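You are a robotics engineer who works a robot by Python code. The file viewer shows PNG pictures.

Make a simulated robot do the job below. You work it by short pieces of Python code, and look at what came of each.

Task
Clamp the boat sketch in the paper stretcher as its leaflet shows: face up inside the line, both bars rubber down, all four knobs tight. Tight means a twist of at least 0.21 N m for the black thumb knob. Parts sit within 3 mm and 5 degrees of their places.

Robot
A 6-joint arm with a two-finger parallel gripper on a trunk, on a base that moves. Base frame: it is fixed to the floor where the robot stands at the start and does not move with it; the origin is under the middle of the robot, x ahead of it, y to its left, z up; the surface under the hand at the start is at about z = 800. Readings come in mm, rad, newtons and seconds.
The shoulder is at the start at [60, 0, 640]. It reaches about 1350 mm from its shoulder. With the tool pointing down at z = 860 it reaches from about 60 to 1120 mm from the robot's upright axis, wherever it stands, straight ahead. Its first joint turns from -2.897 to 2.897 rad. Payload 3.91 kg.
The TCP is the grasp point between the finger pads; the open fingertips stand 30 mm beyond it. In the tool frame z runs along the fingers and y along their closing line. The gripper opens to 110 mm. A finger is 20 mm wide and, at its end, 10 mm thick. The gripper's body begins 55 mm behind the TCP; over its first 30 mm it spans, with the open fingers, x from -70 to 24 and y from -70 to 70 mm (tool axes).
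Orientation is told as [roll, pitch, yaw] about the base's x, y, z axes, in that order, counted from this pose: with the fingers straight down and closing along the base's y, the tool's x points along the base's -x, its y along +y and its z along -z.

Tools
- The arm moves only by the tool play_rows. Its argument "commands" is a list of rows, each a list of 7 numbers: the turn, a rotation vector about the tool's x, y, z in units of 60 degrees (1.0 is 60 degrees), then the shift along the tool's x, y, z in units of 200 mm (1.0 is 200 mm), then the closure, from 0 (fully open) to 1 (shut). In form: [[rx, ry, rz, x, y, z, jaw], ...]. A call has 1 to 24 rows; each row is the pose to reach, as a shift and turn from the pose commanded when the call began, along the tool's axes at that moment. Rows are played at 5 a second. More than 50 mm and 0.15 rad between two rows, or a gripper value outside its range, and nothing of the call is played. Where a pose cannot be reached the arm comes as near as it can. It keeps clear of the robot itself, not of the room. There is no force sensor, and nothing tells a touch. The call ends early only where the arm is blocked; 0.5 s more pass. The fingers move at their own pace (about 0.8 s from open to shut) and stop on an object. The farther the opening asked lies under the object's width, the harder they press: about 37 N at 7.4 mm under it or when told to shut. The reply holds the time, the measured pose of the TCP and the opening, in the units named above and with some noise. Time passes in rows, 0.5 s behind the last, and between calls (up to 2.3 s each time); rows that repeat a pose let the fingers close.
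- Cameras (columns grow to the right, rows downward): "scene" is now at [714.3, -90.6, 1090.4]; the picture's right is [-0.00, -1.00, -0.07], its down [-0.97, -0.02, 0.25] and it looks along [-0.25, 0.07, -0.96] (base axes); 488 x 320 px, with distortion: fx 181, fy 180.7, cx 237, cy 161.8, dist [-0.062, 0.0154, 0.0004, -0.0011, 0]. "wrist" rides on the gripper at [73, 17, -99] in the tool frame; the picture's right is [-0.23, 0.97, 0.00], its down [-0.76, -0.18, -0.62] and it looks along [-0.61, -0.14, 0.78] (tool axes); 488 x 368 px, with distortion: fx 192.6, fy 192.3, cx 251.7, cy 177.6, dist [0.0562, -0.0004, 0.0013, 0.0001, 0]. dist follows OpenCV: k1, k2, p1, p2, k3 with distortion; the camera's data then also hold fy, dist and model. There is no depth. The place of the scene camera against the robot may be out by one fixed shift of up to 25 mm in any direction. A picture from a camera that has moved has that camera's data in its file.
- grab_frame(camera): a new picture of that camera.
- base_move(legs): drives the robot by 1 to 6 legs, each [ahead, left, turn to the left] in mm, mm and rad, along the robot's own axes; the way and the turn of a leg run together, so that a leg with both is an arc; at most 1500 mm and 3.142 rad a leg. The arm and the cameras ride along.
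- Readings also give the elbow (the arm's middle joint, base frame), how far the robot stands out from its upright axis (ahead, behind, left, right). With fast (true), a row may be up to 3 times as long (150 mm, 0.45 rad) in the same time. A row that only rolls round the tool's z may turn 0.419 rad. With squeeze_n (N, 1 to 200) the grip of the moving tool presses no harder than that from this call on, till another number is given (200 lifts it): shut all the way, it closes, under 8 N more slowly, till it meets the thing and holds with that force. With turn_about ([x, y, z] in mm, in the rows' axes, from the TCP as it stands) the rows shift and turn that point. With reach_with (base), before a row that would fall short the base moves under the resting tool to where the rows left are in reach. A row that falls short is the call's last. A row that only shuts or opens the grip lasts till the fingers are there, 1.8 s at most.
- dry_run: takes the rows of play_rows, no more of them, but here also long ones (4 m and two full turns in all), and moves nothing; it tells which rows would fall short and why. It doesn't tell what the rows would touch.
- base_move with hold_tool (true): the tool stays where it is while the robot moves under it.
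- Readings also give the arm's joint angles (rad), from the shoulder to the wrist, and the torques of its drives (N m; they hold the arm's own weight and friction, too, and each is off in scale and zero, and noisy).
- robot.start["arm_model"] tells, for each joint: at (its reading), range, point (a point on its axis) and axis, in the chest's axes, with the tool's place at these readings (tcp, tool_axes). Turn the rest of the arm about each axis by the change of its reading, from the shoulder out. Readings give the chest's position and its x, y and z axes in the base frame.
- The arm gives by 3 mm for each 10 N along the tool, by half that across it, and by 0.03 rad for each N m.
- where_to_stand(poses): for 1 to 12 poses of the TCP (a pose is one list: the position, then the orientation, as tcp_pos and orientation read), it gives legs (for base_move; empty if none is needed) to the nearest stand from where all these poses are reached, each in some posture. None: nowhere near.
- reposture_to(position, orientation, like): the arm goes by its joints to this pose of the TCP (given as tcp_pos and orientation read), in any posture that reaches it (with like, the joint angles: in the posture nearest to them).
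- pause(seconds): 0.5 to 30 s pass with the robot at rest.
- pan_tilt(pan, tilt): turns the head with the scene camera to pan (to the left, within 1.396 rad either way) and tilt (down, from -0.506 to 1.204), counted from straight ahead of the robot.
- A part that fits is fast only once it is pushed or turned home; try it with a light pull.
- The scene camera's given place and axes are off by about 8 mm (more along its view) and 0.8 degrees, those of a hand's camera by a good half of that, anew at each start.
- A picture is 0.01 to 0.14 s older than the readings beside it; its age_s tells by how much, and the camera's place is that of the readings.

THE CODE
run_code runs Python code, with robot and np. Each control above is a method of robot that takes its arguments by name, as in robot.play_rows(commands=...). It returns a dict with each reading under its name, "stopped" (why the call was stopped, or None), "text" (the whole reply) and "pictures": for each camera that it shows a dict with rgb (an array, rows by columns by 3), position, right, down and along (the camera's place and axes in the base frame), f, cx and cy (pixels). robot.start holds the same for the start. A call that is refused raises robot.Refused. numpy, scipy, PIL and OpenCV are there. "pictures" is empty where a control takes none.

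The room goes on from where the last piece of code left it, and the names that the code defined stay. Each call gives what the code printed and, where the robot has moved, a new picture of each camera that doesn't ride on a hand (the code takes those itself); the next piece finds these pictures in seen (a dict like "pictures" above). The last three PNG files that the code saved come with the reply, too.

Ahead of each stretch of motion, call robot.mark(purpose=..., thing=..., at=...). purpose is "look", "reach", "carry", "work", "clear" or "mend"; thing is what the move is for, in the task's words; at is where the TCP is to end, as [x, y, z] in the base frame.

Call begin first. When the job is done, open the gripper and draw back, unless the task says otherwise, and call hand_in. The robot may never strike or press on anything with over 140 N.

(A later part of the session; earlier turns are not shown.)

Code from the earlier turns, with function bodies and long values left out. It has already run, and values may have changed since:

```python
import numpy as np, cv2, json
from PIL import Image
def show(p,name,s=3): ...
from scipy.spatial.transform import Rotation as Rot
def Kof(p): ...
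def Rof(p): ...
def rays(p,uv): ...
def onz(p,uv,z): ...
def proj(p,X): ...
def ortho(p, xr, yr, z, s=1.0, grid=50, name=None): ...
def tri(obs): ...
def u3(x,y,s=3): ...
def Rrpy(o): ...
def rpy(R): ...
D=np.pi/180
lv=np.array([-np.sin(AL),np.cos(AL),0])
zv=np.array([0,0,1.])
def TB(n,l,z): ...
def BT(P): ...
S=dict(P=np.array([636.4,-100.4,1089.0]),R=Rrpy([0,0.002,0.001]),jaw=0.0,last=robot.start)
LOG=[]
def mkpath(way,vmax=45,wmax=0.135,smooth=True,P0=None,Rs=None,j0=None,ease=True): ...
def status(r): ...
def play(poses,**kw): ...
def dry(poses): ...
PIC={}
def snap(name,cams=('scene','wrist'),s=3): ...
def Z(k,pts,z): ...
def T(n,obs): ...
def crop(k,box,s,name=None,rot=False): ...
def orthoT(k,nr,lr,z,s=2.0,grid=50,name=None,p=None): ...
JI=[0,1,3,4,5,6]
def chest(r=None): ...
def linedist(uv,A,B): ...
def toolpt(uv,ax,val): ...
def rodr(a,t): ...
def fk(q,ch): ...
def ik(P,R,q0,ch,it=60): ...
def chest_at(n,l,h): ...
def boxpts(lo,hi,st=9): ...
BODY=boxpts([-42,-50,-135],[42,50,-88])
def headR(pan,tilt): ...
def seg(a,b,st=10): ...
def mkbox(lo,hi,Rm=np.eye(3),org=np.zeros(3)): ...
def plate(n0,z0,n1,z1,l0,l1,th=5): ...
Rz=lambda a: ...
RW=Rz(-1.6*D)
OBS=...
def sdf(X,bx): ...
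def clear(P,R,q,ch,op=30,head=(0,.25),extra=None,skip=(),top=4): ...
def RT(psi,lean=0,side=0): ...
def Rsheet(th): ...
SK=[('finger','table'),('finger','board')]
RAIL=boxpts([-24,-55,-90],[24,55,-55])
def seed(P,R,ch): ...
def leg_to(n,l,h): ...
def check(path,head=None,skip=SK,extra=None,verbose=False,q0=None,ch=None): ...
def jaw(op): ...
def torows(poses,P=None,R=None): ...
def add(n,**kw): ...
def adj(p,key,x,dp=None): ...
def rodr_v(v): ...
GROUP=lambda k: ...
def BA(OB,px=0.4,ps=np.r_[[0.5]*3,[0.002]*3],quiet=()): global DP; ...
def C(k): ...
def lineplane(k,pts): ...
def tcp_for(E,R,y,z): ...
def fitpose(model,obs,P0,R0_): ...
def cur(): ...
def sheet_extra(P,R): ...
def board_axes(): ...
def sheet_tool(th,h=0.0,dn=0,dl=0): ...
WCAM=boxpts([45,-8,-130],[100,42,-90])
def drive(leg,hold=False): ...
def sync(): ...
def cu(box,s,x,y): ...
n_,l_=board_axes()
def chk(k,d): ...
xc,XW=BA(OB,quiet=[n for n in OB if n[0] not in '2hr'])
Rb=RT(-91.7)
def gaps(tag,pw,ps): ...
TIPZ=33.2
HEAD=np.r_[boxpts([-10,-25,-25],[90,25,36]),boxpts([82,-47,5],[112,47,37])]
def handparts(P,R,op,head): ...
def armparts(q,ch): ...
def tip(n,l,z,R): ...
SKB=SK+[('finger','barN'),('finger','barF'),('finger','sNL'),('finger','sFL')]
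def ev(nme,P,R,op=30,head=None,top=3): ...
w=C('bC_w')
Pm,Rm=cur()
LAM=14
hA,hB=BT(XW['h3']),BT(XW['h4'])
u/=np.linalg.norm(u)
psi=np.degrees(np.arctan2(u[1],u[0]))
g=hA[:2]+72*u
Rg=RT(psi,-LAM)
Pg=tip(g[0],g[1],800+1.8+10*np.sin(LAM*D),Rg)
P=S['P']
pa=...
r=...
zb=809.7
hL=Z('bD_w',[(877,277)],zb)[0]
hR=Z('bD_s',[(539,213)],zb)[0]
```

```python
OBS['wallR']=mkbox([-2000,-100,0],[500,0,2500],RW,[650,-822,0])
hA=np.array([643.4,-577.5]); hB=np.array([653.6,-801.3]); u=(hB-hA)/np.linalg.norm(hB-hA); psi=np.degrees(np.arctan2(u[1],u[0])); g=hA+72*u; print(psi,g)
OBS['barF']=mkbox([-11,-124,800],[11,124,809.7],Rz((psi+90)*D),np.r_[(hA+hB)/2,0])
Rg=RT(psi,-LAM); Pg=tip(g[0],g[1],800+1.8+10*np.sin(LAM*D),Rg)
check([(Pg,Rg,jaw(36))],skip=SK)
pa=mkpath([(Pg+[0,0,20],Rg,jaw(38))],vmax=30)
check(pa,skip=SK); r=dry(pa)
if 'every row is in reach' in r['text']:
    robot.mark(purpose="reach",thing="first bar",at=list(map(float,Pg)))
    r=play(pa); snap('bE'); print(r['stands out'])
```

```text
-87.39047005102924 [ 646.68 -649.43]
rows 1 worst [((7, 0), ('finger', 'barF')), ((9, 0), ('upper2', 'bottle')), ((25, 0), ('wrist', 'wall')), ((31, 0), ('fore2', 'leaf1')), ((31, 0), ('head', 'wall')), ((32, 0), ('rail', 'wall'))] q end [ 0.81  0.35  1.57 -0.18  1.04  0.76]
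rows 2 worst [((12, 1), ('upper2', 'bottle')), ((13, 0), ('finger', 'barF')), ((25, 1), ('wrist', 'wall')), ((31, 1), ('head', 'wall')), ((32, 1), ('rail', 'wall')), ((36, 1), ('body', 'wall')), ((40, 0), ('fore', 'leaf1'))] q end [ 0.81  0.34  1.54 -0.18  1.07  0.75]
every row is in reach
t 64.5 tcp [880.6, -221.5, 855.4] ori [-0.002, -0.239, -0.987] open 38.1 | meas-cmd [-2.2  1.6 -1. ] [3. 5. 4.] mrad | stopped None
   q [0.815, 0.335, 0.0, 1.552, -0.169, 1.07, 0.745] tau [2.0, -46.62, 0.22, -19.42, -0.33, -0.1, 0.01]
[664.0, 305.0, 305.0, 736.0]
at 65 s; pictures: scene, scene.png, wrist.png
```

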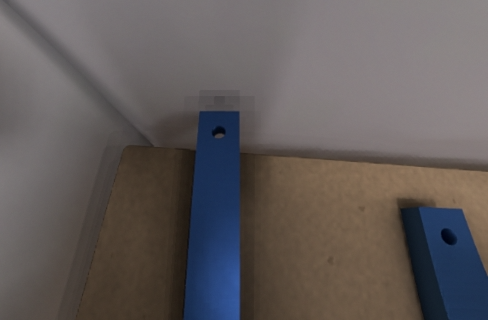

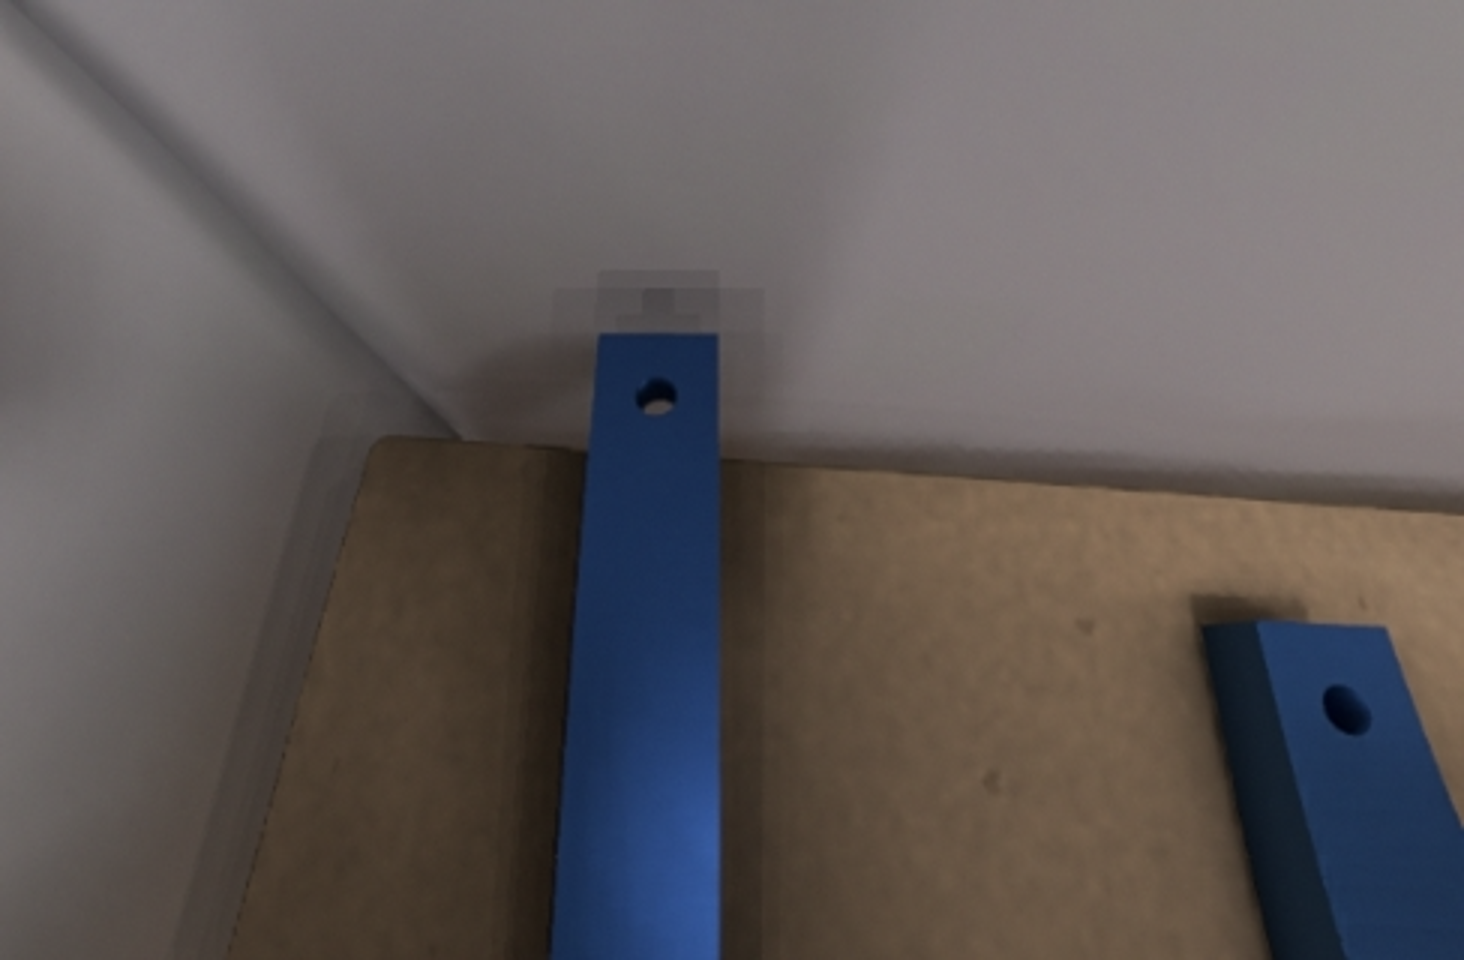

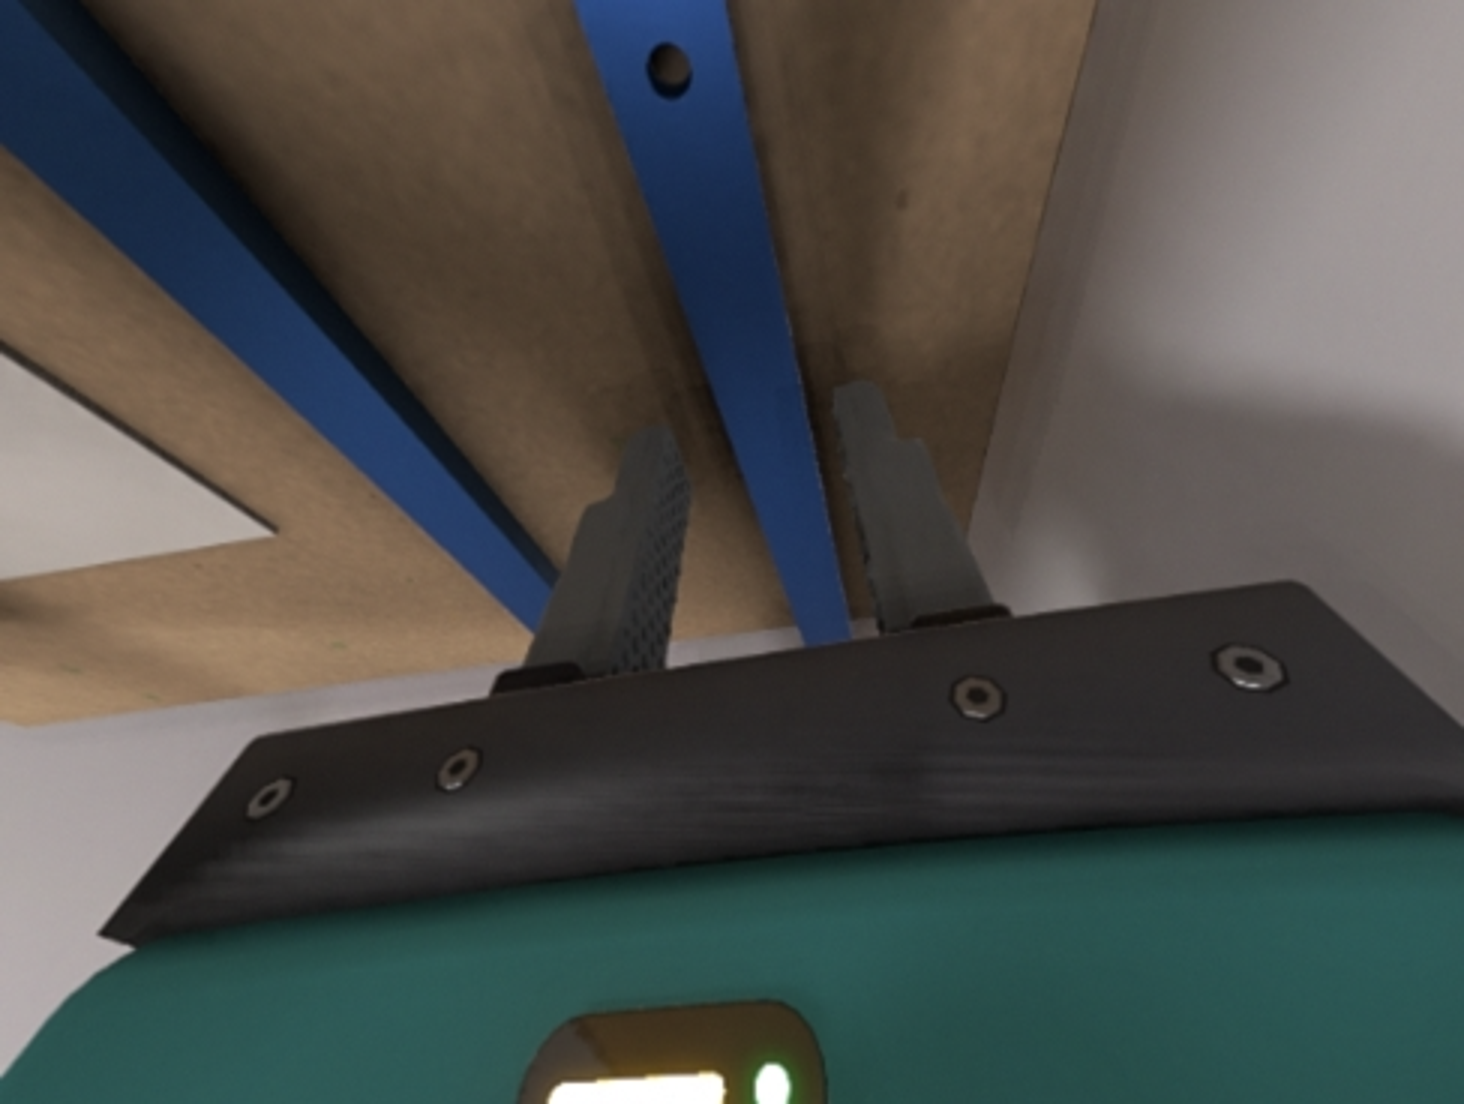

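```python
hL=Z('bE_w',[(670,71)],zb)[0]; hR=Z('bE_s',[(656,396)],zb)[0]; print(hL,hR,np.linalg.norm(hL-hR),Z('bE_s',[(1347,710)],zb))
hA,hB=hL[:2],hR[:2]; u=(hB-hA)/np.linalg.norm(hB-hA); psi=np.degrees(np.arctan2(u[1],u[0])); g=hA+72*u; print(psi,g)
Rg=RT(psi,-LAM); Pg=tip(g[0],g[1],800+1.8+10*np.sin(LAM*D),Rg)
robot.mark(purpose="reach",thing="first bar",at=list(map(float,Pg)))
r=play([(Pg+[0,0,8],Rg,jaw(38)),(Pg+[0,0,1],Rg,jaw(38)),(Pg,Rg,jaw(38)),(Pg,Rg,1.0)],squeeze_n=200); snap('bF')
```

```text
[ 643.3  -577.16  809.7 ] [ 653.32 -800.81  809.7 ] 223.87259178308977 [[ 543.32 -752.93  809.7 ]]
-87.4335829261816 [ 646.52 -649.09]
t 66.2 tcp [880.3, -221.1, 836.3] ori [-0.002, -0.239, -0.987] open 21.1 | meas-cmd [-2.2  1.8 -0.1] [3. 5. 4.] mrad | stopped None
   q [0.813, 0.344, 0.0, 1.574, -0.175, 1.038, 0.752] tau [1.42, -46.55, 0.2, -18.79, -0.5, -0.14, -0.1]
at 66 s; pictures: scene, scene.png, wrist.png
```

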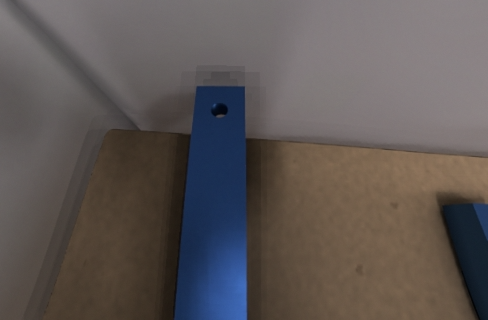

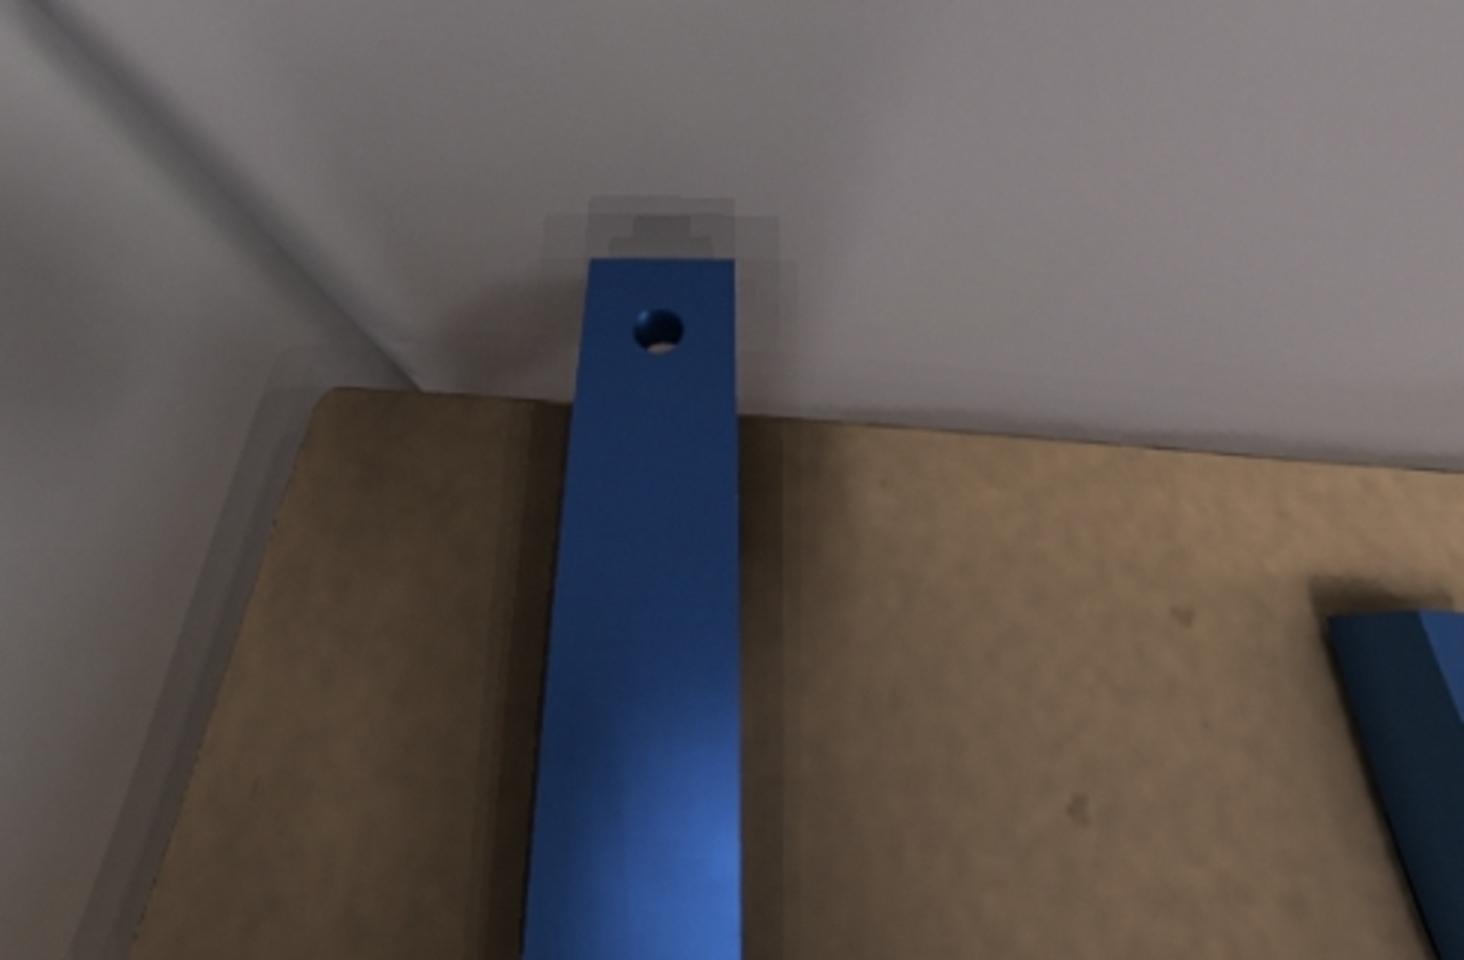

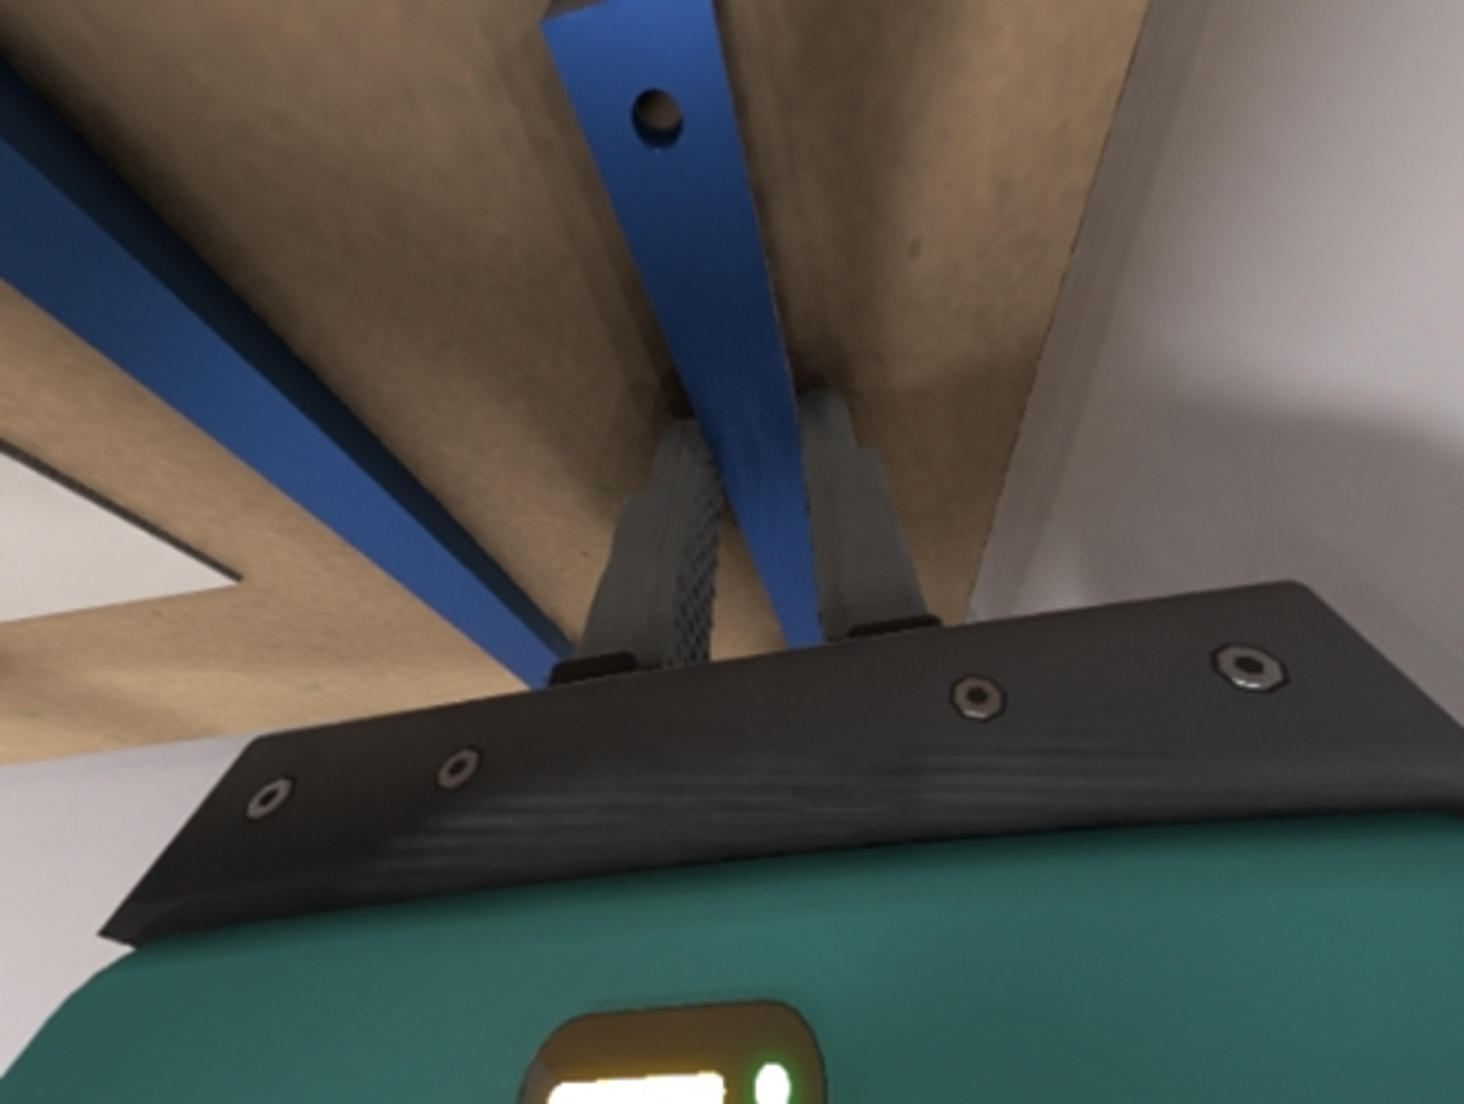

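```python
Pm,Rm=cur()
HLw=onz(C('bF_w'),[u3(658,118)],zb)[0]; HRw=onz(C('bF_s'),[u3(658,331)],zb)[0]; print(BT(HLw),BT(HRw),np.linalg.norm(HLw-HRw))
def barframe(HL,HR,up=zv):
    x=(HL-HR)/np.linalg.norm(HL-HR); y=np.cross(up,x); y/=np.linalg.norm(y); return (HL+HR)/2,np.c_[x,y,np.cross(x,y)]
c,B=barframe(HLw,HRw); bP=Rm.T@(c-Pm); bR=Rm.T@B; print('holes in tool',Rm.T@(HLw-Pm),Rm.T@(HRw-Pm))
BARP=boxpts([-124,-11,-9.7],[124,11,0],8)
def bar_extra(P,R): return dict(bar=((BARP@bR.T+bP)@R.T+P,0))
def bar_tool(SL,SR,ztop,dn=0):
    a=np.array(SL,float).copy(); b=np.array(SR,float).copy(); a[2]=b[2]=ztop; c,B=barframe(a,b); R=B@bR.T; return c+dn*n_-R@bP,R
del OBS['barF']
Ph,Rh=bar_tool(XW['2sNL'],XW['2sNR'],859,24)
P=S['P']
pa=mkpath([(P+TB(-2,6,35),S['R'],1,25),(TB(618,-560,905),Rz(-1.5*D)@S['R'],1),(Ph+TB(8,-60,12),Rh,1),(Ph,Rh,1,30)],vmax=42)
check(pa,skip=SK,extra=bar_extra); r=dry(pa)
if 'every row is in reach' in r['text']:
    robot.mark(purpose="carry",thing="first bar",at=list(map(float,bar_tool(XW['2sNL'],XW['2sNR'],834)[0])))
    r=play(pa); snap('bG'); print(r['stands out'])
```

```text
[ 643.02 -575.13  809.7 ] [ 652.99 -800.92  809.7 ] 226.01069254826655
holes in tool [67.81  1.03 10.85] [-151.77   -0.13   64.36]
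rows 11 worst [((9, 0), ('bar', 'wallR')), ((12, 10), ('bar', 'sNR')), ((13, 0), ('upper2', 'bottle')), ((13, 10), ('bar', 'sNL')), ((24, 0), ('bar', 'table')), ((26, 0), ('wrist', 'wall')), ((26, 10), ('bar', 'board'))] q end [ 0.47 -0.13  2.06 -0.24  1.12  1.2 ]
every row is in reach
t 68.9 tcp [637.3, 30.7, 884.9] ori [0.001, -0.234, -1.067] open 21.1 | meas-cmd [-0.3  3.2 -0.7] [ 6. -0.  1.] mrad | stopped None
   q [0.475, -0.129, 0.0, 2.056, -0.23, 1.114, 1.187] tau [1.79, -18.22, 0.07, -19.93, -0.64, 0.07, -0.14]
[572.0, 305.0, 305.0, 396.0]
at 69 s; pictures: scene, scene.png, wrist.png
```

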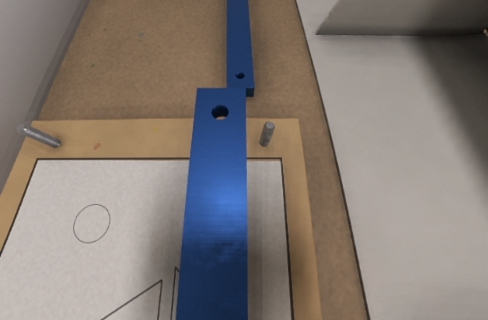

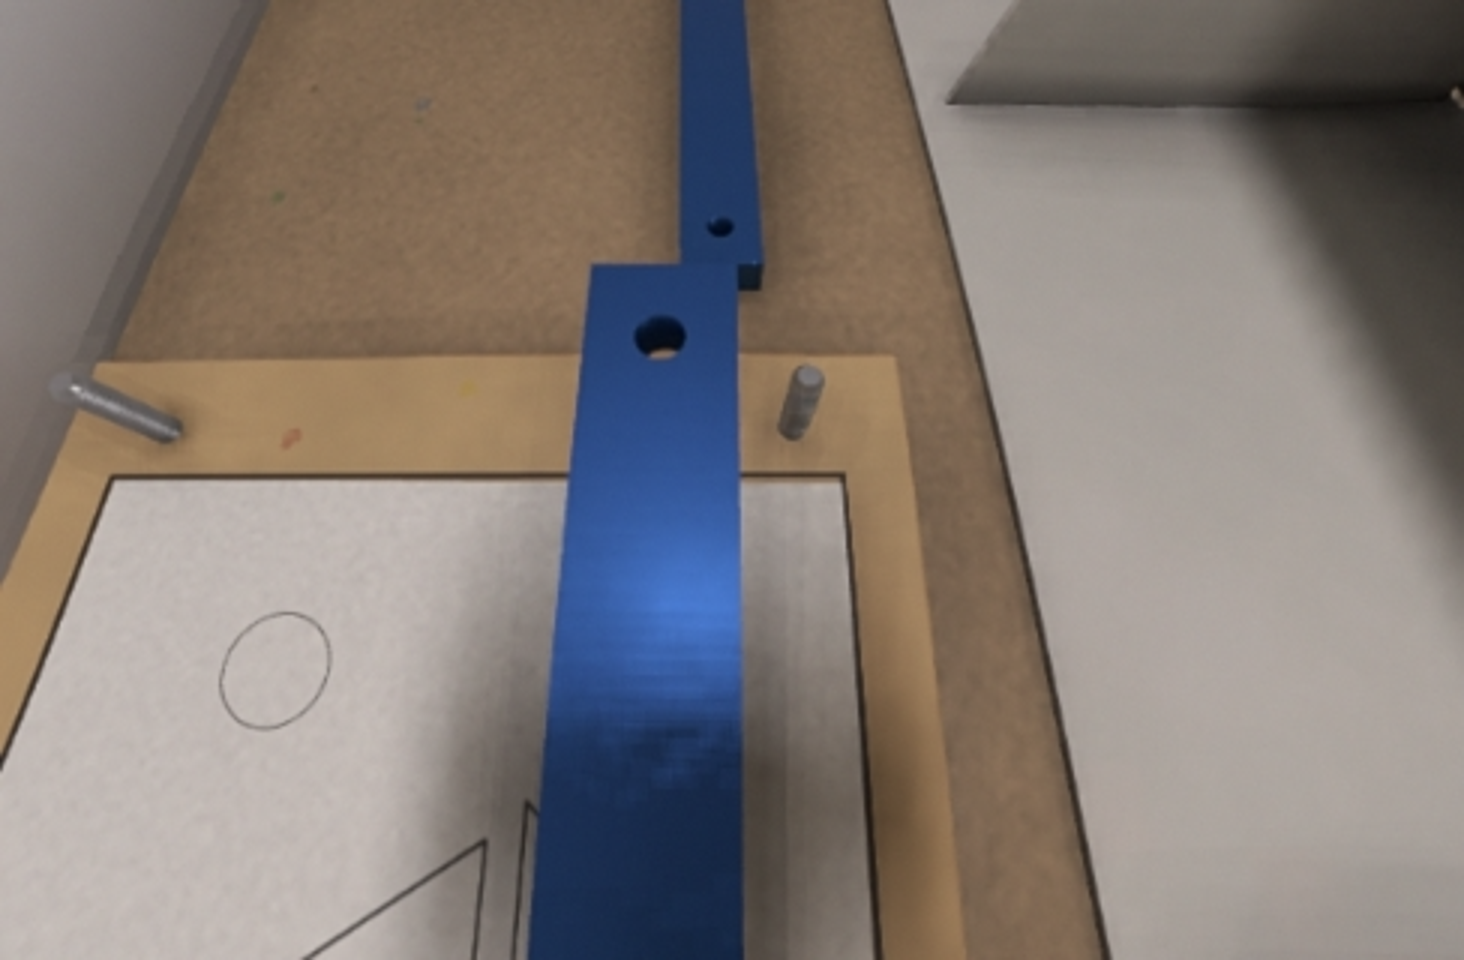

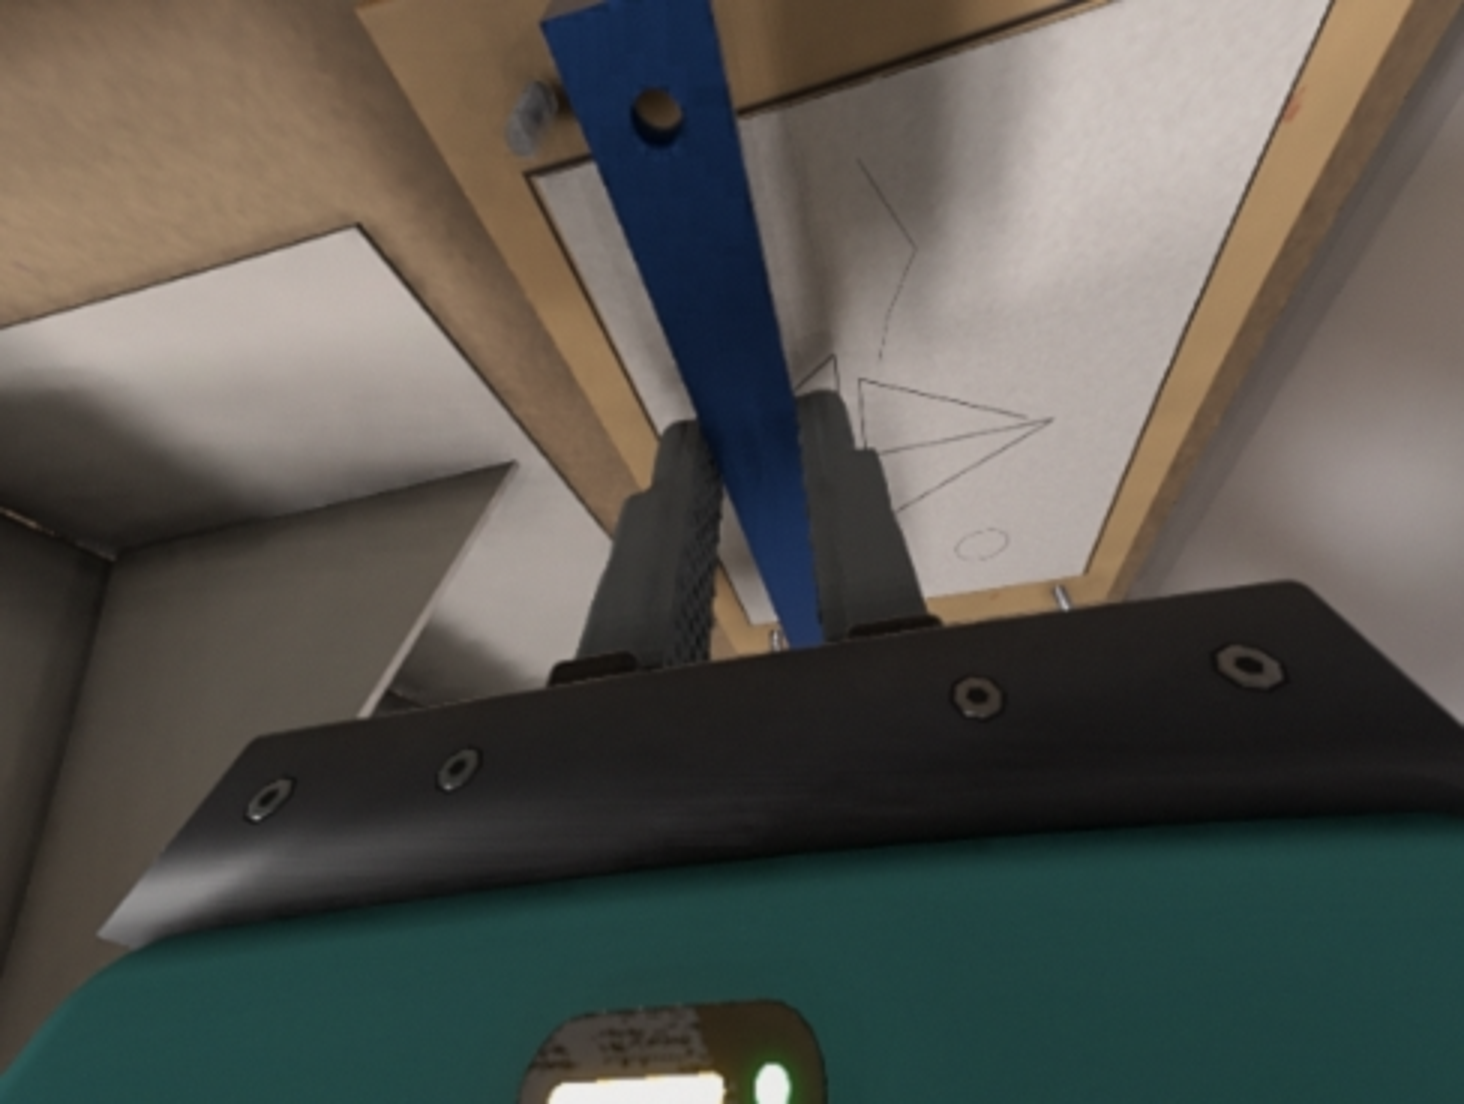

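```python
def cropg(k,box,s,gain=1.0,grid=5):
    a=PIC[k]['rgb'][box[1]:box[3],box[0]:box[2]].astype(float)/255
    a=np.clip(a*gain,0,1)**0.8
    im=cv2.resize((a*255).astype(np.uint8),None,fx=s,fy=s,interpolation=cv2.INTER_CUBIC)
    if grid:
        for x in range(-(-box[0]//grid)*grid,box[2],grid):
            X=int((x-box[0]+.5)*s); cv2.line(im,(X,0),(X,6),(255,255,0),1)
            if x%10==0: cv2.putText(im,str(x),(X-12,18),0,0.4,(255,255,0),1)
        for y in range(-(-box[1]//grid)*grid,box[3],grid):
            Y=int((y-box[1]+.5)*s); cv2.line(im,(0,Y),(6,Y),(255,255,0),1)
            if y%10==0: cv2.putText(im,str(y),(8,Y+4),0,0.4,(255,255,0),1)
    return im
def mark(im,box,s,uv,col=(255,0,0)):
    for u in np.array(uv).reshape(-1,2): cv2.circle(im,(int(round(((u[0]-box[0]+.5)*s-.5)*16)),int(round(((u[1]-box[1]+.5)*s-.5)*16))),16,col,-1,cv2.LINE_AA,4)
def circ(c,r,n=28): a=np.linspace(0,2*np.pi,n,endpoint=False); return np.array(c)+r*np.c_[np.cos(a),np.sin(a),0*a]
def stack(ims,name):
    w=max(i.shape[1] for i in ims); Image.fromarray(np.vstack([np.pad(i,((0,0),(0,w-i.shape[1]),(0,0))) for i in ims])).save(name)
Pm,Rm=cur()
bs=(195,85,295,165); bw=(155,10,255,70)
a=cropg('bG_s',bs,12,1.5); b=cropg('bG_w',bw,12,2.0)
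for im,box,k,nm in ((a,bs,'bG_s','2sNR'),(b,bw,'bG_w','2sNL')):
    X=XW[nm]; mark(im,box,12,proj(C(k),circ(X,2.4,12))); mark(im,box,12,proj(C(k),circ([X[0],X[1],822.7],3,12)),(0,255,0))
Image.fromarray(a).save('a.png'); Image.fromarray(b).save('b.png')
```

```text
at 69 s; pictures: a.png, b.png
```

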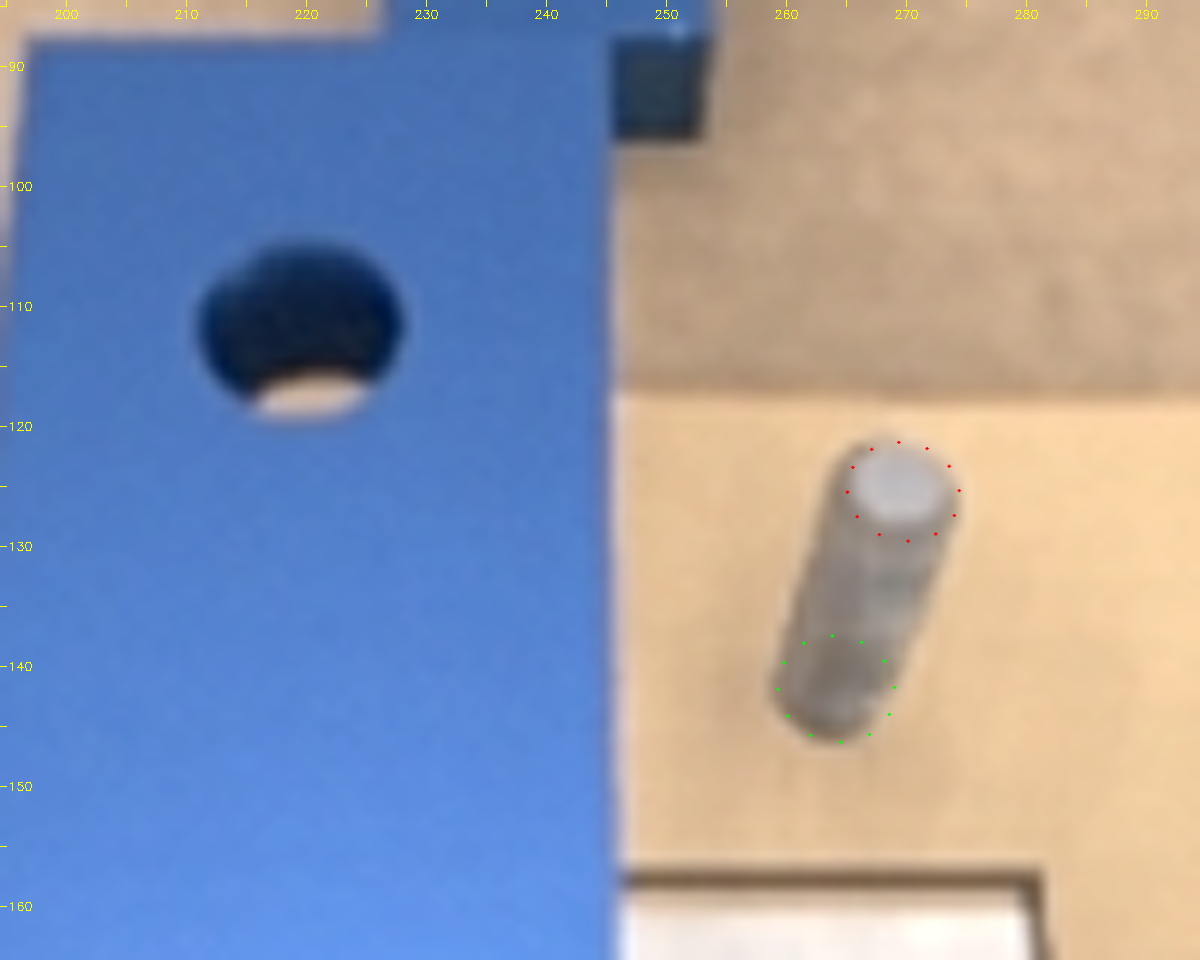

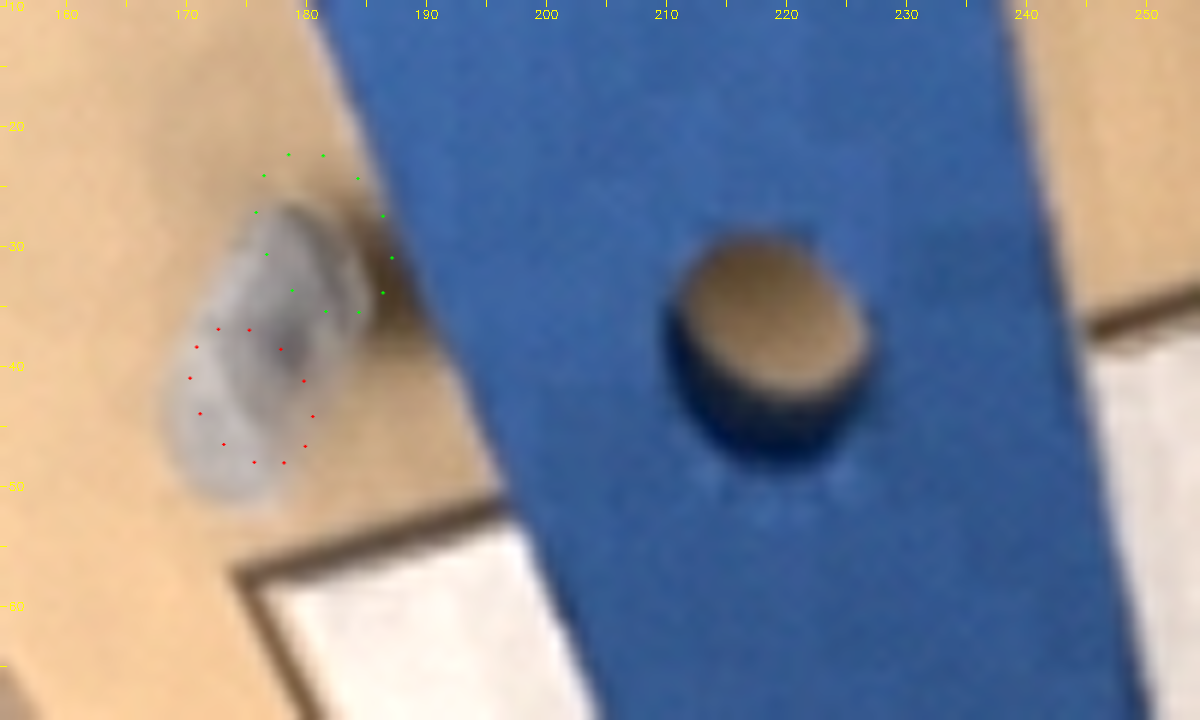

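```python
cs,cw=C('bG_s'),C('bG_w')
for nm,c,top,base in (('NR',cs,(269.1,124.8),(263.6,141.9)),('NL',cw,(173.6,45.5),(179.5,32.8))):
    print(nm,BT(onz(c,[top],842.6)),BT(onz(c,[base],822.7)))
SR=onz(cs,[(269.1,124.8)],842.6)[0]; SL=onz(cw,[(173.6,45.5)],842.6)[0]; print('stud span',np.linalg.norm(SR-SL))
# hole depth from the hole-to-camera range at the grasp (bar flat on the table)
def holes_now(cs,cw,uvs,uvw,HLt,HRt,piv):
    Pm,Rm=cur(); best=None
    for a in np.arange(-4,4,0.02)*D:
        Ry=rodr(np.array([0,1.,0]),a); HL=Pm+Rm@(piv+Ry@(HLt-piv)); HR=Pm+Rm@(piv+Ry@(HRt-piv))
        e=np.sum((proj(cs,HR)[0]-uvs)**2)+np.sum((proj(cw,HL)[0]-uvw)**2)
        if best is None or e<best[0]: best=(e,a,HL,HR)
    e,a,HL,HR=best; print('sag deg',a/D,'px err',np.sqrt(e))
    return onz(cw,[uvw],HL[2])[0],onz(cs,[uvs],HR[2])[0]
HLt=np.array([67.81,1.03,10.85]); HRt=np.array([-151.77,-0.13,64.36]); piv=np.array([2,0,29.])
print('at grasp px',u3(658,118),u3(658,331))
HL,HR=holes_now(cs,cw,(219.4,112.0),(218.4,38.7),HLt,HRt,piv); print('holes',BT(HL),BT(HR),np.linalg.norm(HL-HR))
print('offsets',BT(SL-HL),BT(SR-HR))
```

```text
NR [[ 533.85 -462.7   842.6 ]] [[ 533.9  -462.33  822.7 ]]
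NL [[ 540.08 -238.26  842.6 ]] [[ 539.7  -238.59  822.7 ]]
stud span 224.5223636017041
at grasp px (219.0, 39.0) (219.0, 110.0)
sag deg 0.48000000000000403 px err 8.213843459674164
holes [ 565.9  -236.89  859.2 ] [ 558.08 -461.86  856.16] 225.12781495817447
offsets [-25.82  -1.37 -16.6 ] [-24.23  -0.84 -13.56]
at 69 s; pictures: none, as the robot has not moved
```

```python
def align_move(HL,HR,SL,SR,dz=0):
    a=(HL-HR)[:2]; b=(SL-SR)[:2]; g=np.arctan2(a[0]*b[1]-a[1]*b[0],a@b); c=(HL+HR)/2; t=(SL+SR)/2-c; t[2]=dz
    Pm,_=cur(); d=Rz(g)@(Pm-c)+c+t-Pm; print('yaw',round(g/D,2),'shift',BT(d)); return S['P']+d,Rz(g)@S['R']
def reg(kA,kB,nr,lr,z=823.3,s=3.0,rng=5,save=None):
    """shift to add to plane points measured in kA to get them in kB's frame"""
    out=[]
    for k in (kA,kB):
        im=orthoT(k,nr,lr,z,s,0).astype(np.float32); g=im.mean(2)
        ok=(im[...,0]>im[...,2]*0.97)&(g>25)&(im[...,0]>im[...,1]*1.0)
        ok=cv2.erode(ok.astype(np.uint8),np.ones((13,13),np.uint8))>0
        hp=cv2.GaussianBlur(g,(0,0),1.0)/cv2.GaussianBlur(g+1,(0,0),4.0)-1; out.append((np.clip(hp,-.2,.2)*ok,ok))
    (a,ma),(b,mb)=out; m=int(rng*s); sc=cv2.matchTemplate(np.pad(b,m).astype(np.float32),a.astype(np.float32),cv2.TM_CCORR)
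    i,j=np.unravel_index(sc.argmax(),sc.shape); f=lambda u,v,w:0.5*(u-w)/(u-2*v+w)
    di=i-m+f(sc[i-1,j],sc[i,j],sc[i+1,j]); dj=j-m+f(sc[i,j-1],sc[i,j],sc[i,j+1])
    if save: Image.fromarray(np.clip(128+600*np.stack([a,b,b],-1),0,255).astype(np.uint8)).save(save)
    print('reg',kA,kB,round(-di/s,2),round(-dj/s,2),'score',round(float(sc.max()/np.sqrt((a*a*mb).sum()*(b*b*ma).sum())),2)); return TB(-di/s,-dj/s,0)
P1,R1=align_move(HL,HR,SL,SR,-1.5)
check([(P1,R1,1)],skip=SK)
r=play([((S['P']+P1)/2+[0,0,0.7],R1,1),(P1,R1,1),(P1,R1,1)]); snap('bH')
dR=reg('bG_s','bH_s',(500,680),(-492,-380),save='a.png'); dL=reg('bG_w','bH_w',(505,690),(-340,-225))
```

```text
yaw 0.4 shift [-25.38  -1.09  -1.5 ]
rows 1 worst [((32, 0), ('fore', 'leaf1')), ((40, 0), ('wrist', 'leaf1')), ((57, 0), ('flange', 'leaf1')), ((58, 0), ('finger', 'sNL')), ((60, 0), ('body', 'leaf1')), ((69, 0), ('wcam', 'cup'))] q end [ 0.5  -0.16  2.09 -0.23  1.11  1.15]
t 69.9 tcp [615.7, 15.1, 885.3] ori [0.001, -0.234, -1.067] open 21.1 | meas-cmd [-0.6  1.5  1.2] [ 6. -0. -6.] mrad | stopped None
   q [0.503, -0.166, 0.0, 2.091, -0.227, 1.11, 1.159] tau [0.7, -16.75, 0.01, -19.38, -0.74, 0.19, -0.04]
reg bG_s bH_s -0.06 0.08 score 0.87
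reg bG_w bH_w -1.04 0.18 score 0.82
at 70 s; pictures: scene, scene.png, wrist.png, a.png
```

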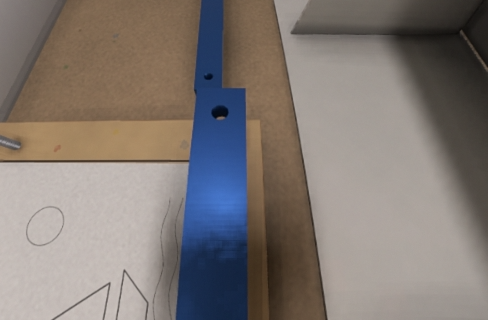

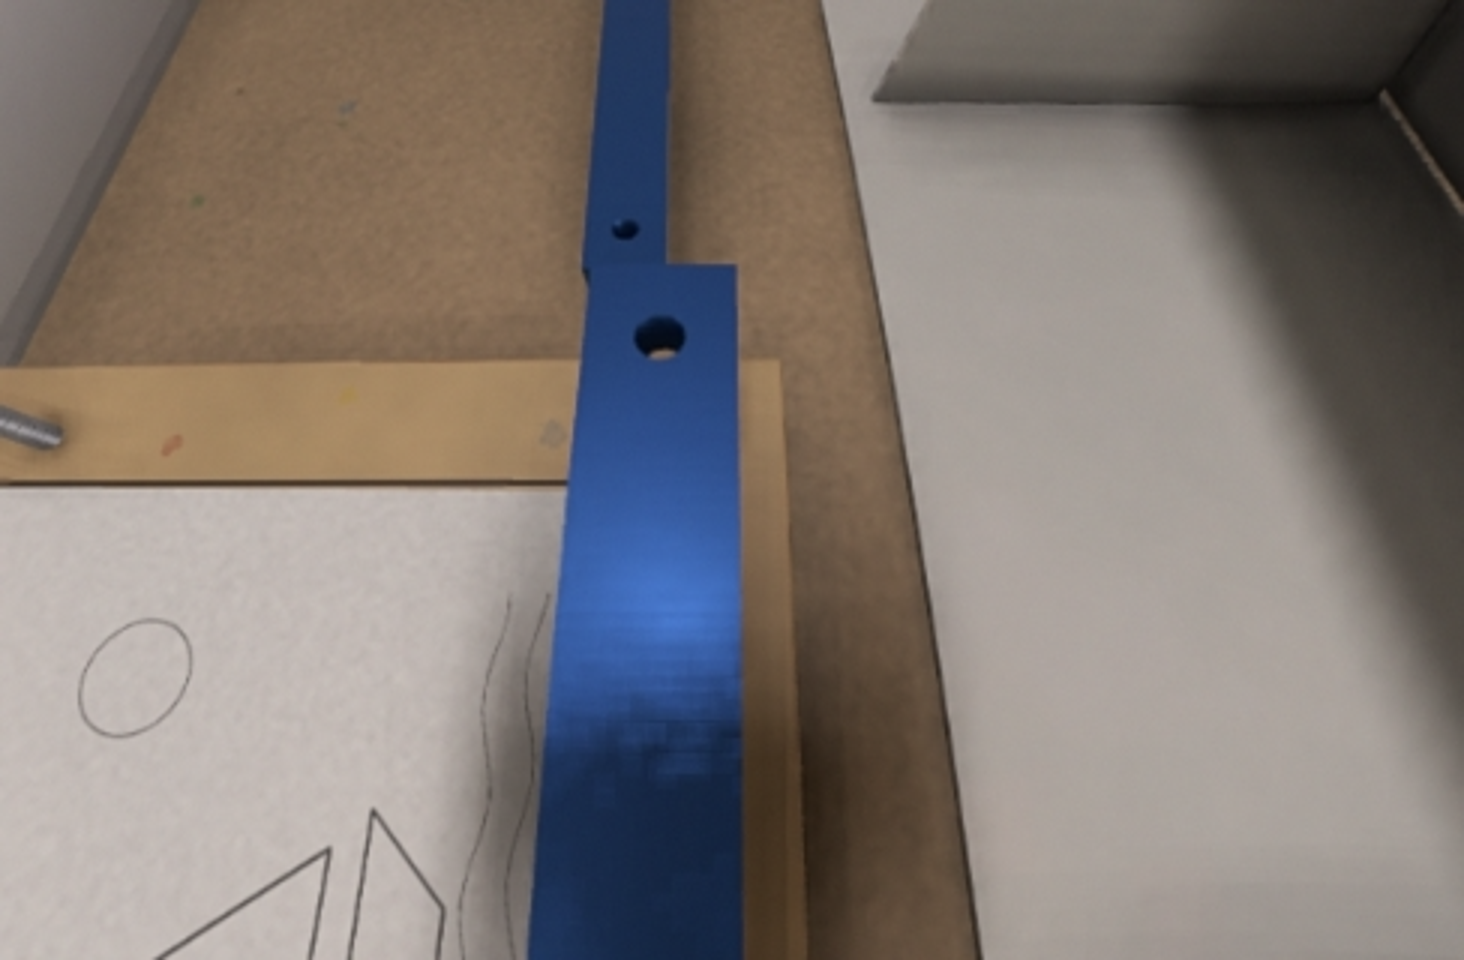

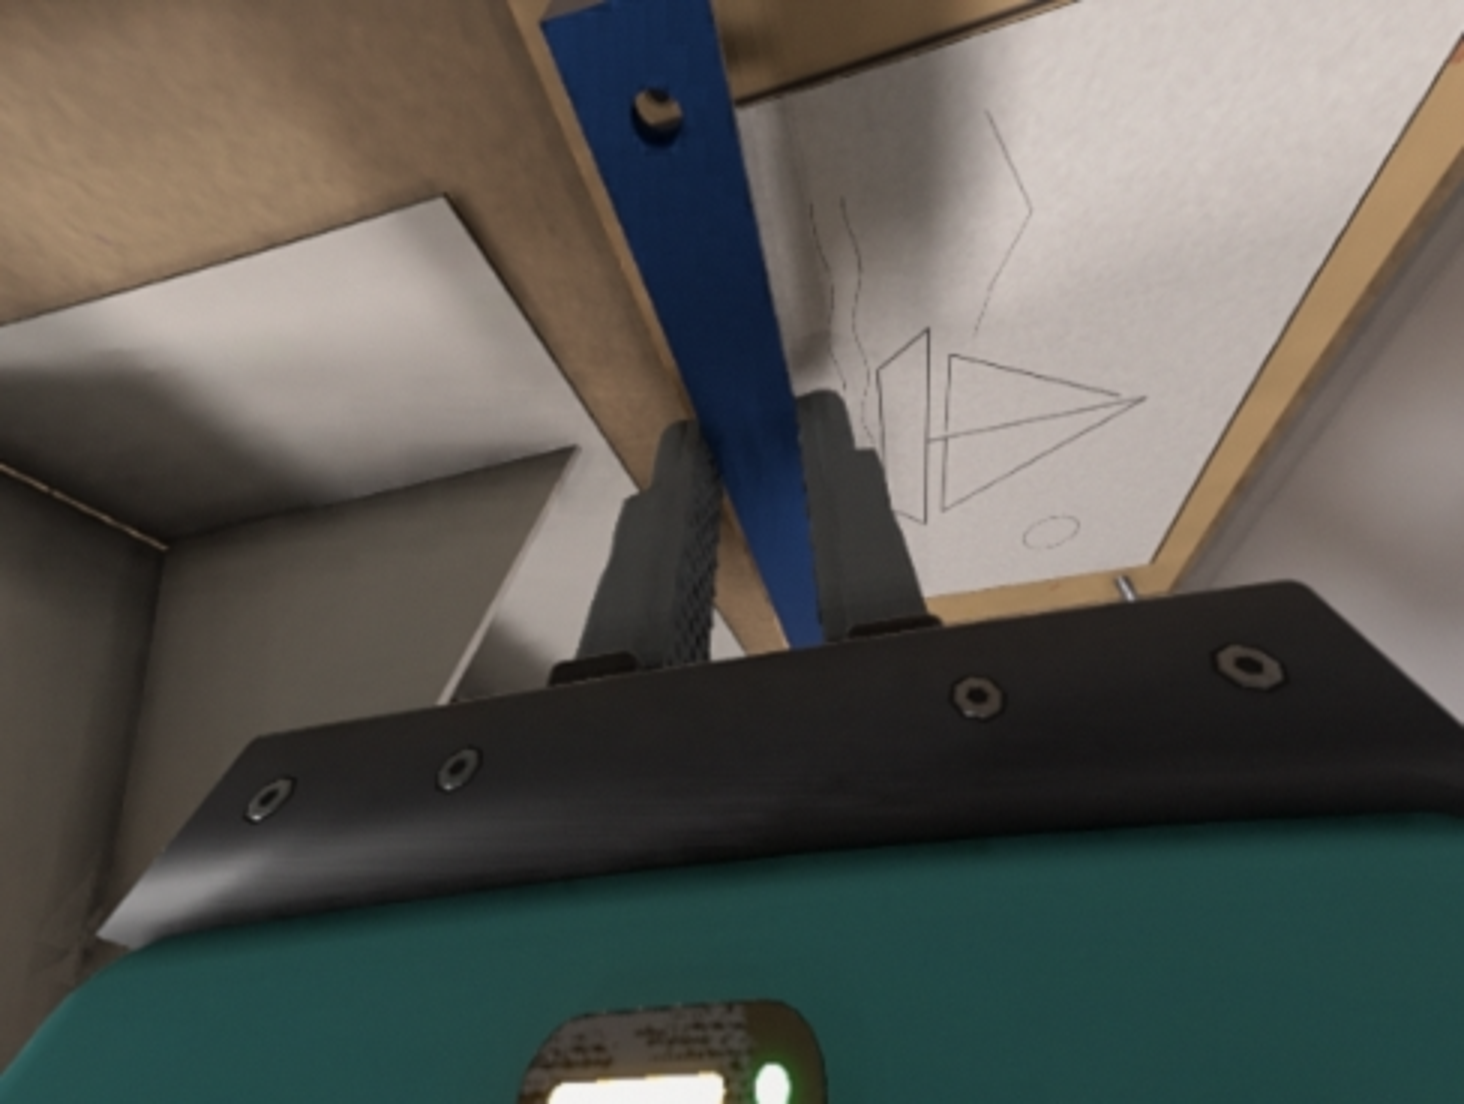

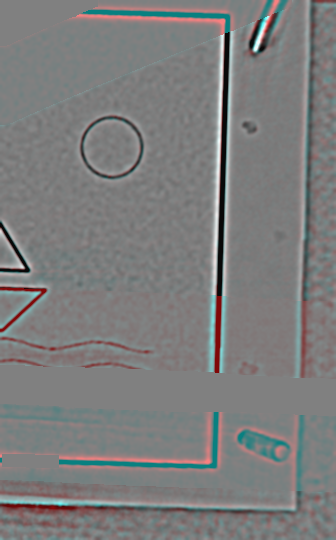

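```python
HL2,HR2=holes_now(C('bH_s'),C('bH_w'),(219.4,112.2),(218.4,38.7),HLt,HRt,piv)
print('holes',BT(HL2),BT(HR2)); print('offsets L',BT(SL+dL-HL2),'R',BT(SR+dR-HR2))
```

```text
sag deg 1.1200000000000045 px err 2.856257410676339
holes [ 539.48 -237.4   860.36] [ 532.49 -463.22  854.8 ]
offsets L [ -0.44  -0.69 -17.76] R [  1.3   0.6 -12.2]
at 70 s; pictures: none, as the robot has not moved
```

```python
P1,R1=align_move(HL2,HR2,SL+dL,SR+dR-0.6*lv,0)
r=play([(P1,R1,1),(P1-[0,0,2.5],R1,1),(P1-[0,0,5],R1,1),(P1-[0,0,8],R1,1),(P1-[0,0,11],R1,1)]); snap('bI',s=0)
stack([cropg('bI_s',(170,75,290,145),10,1.5),cropg('bI_w',(165,5,285,65),10,2.0)],'a.png')
```

```text
yaw 0.44 shift [ 0.05 -0.33  0.  ]
t 71.3 tcp [616.1, 15.5, 874.3] ori [-0.001, -0.236, -1.052] open 21.1 | meas-cmd [-0.4  2.1  1.2] [3. 1. 1.] mrad | stopped None
   q [0.503, -0.161, 0.0, 2.107, -0.23, 1.087, 1.15] tau [1.27, -17.07, 0.16, -19.8, -0.39, -0.12, -0.28]
at 71 s; pictures: scene, a.png
```

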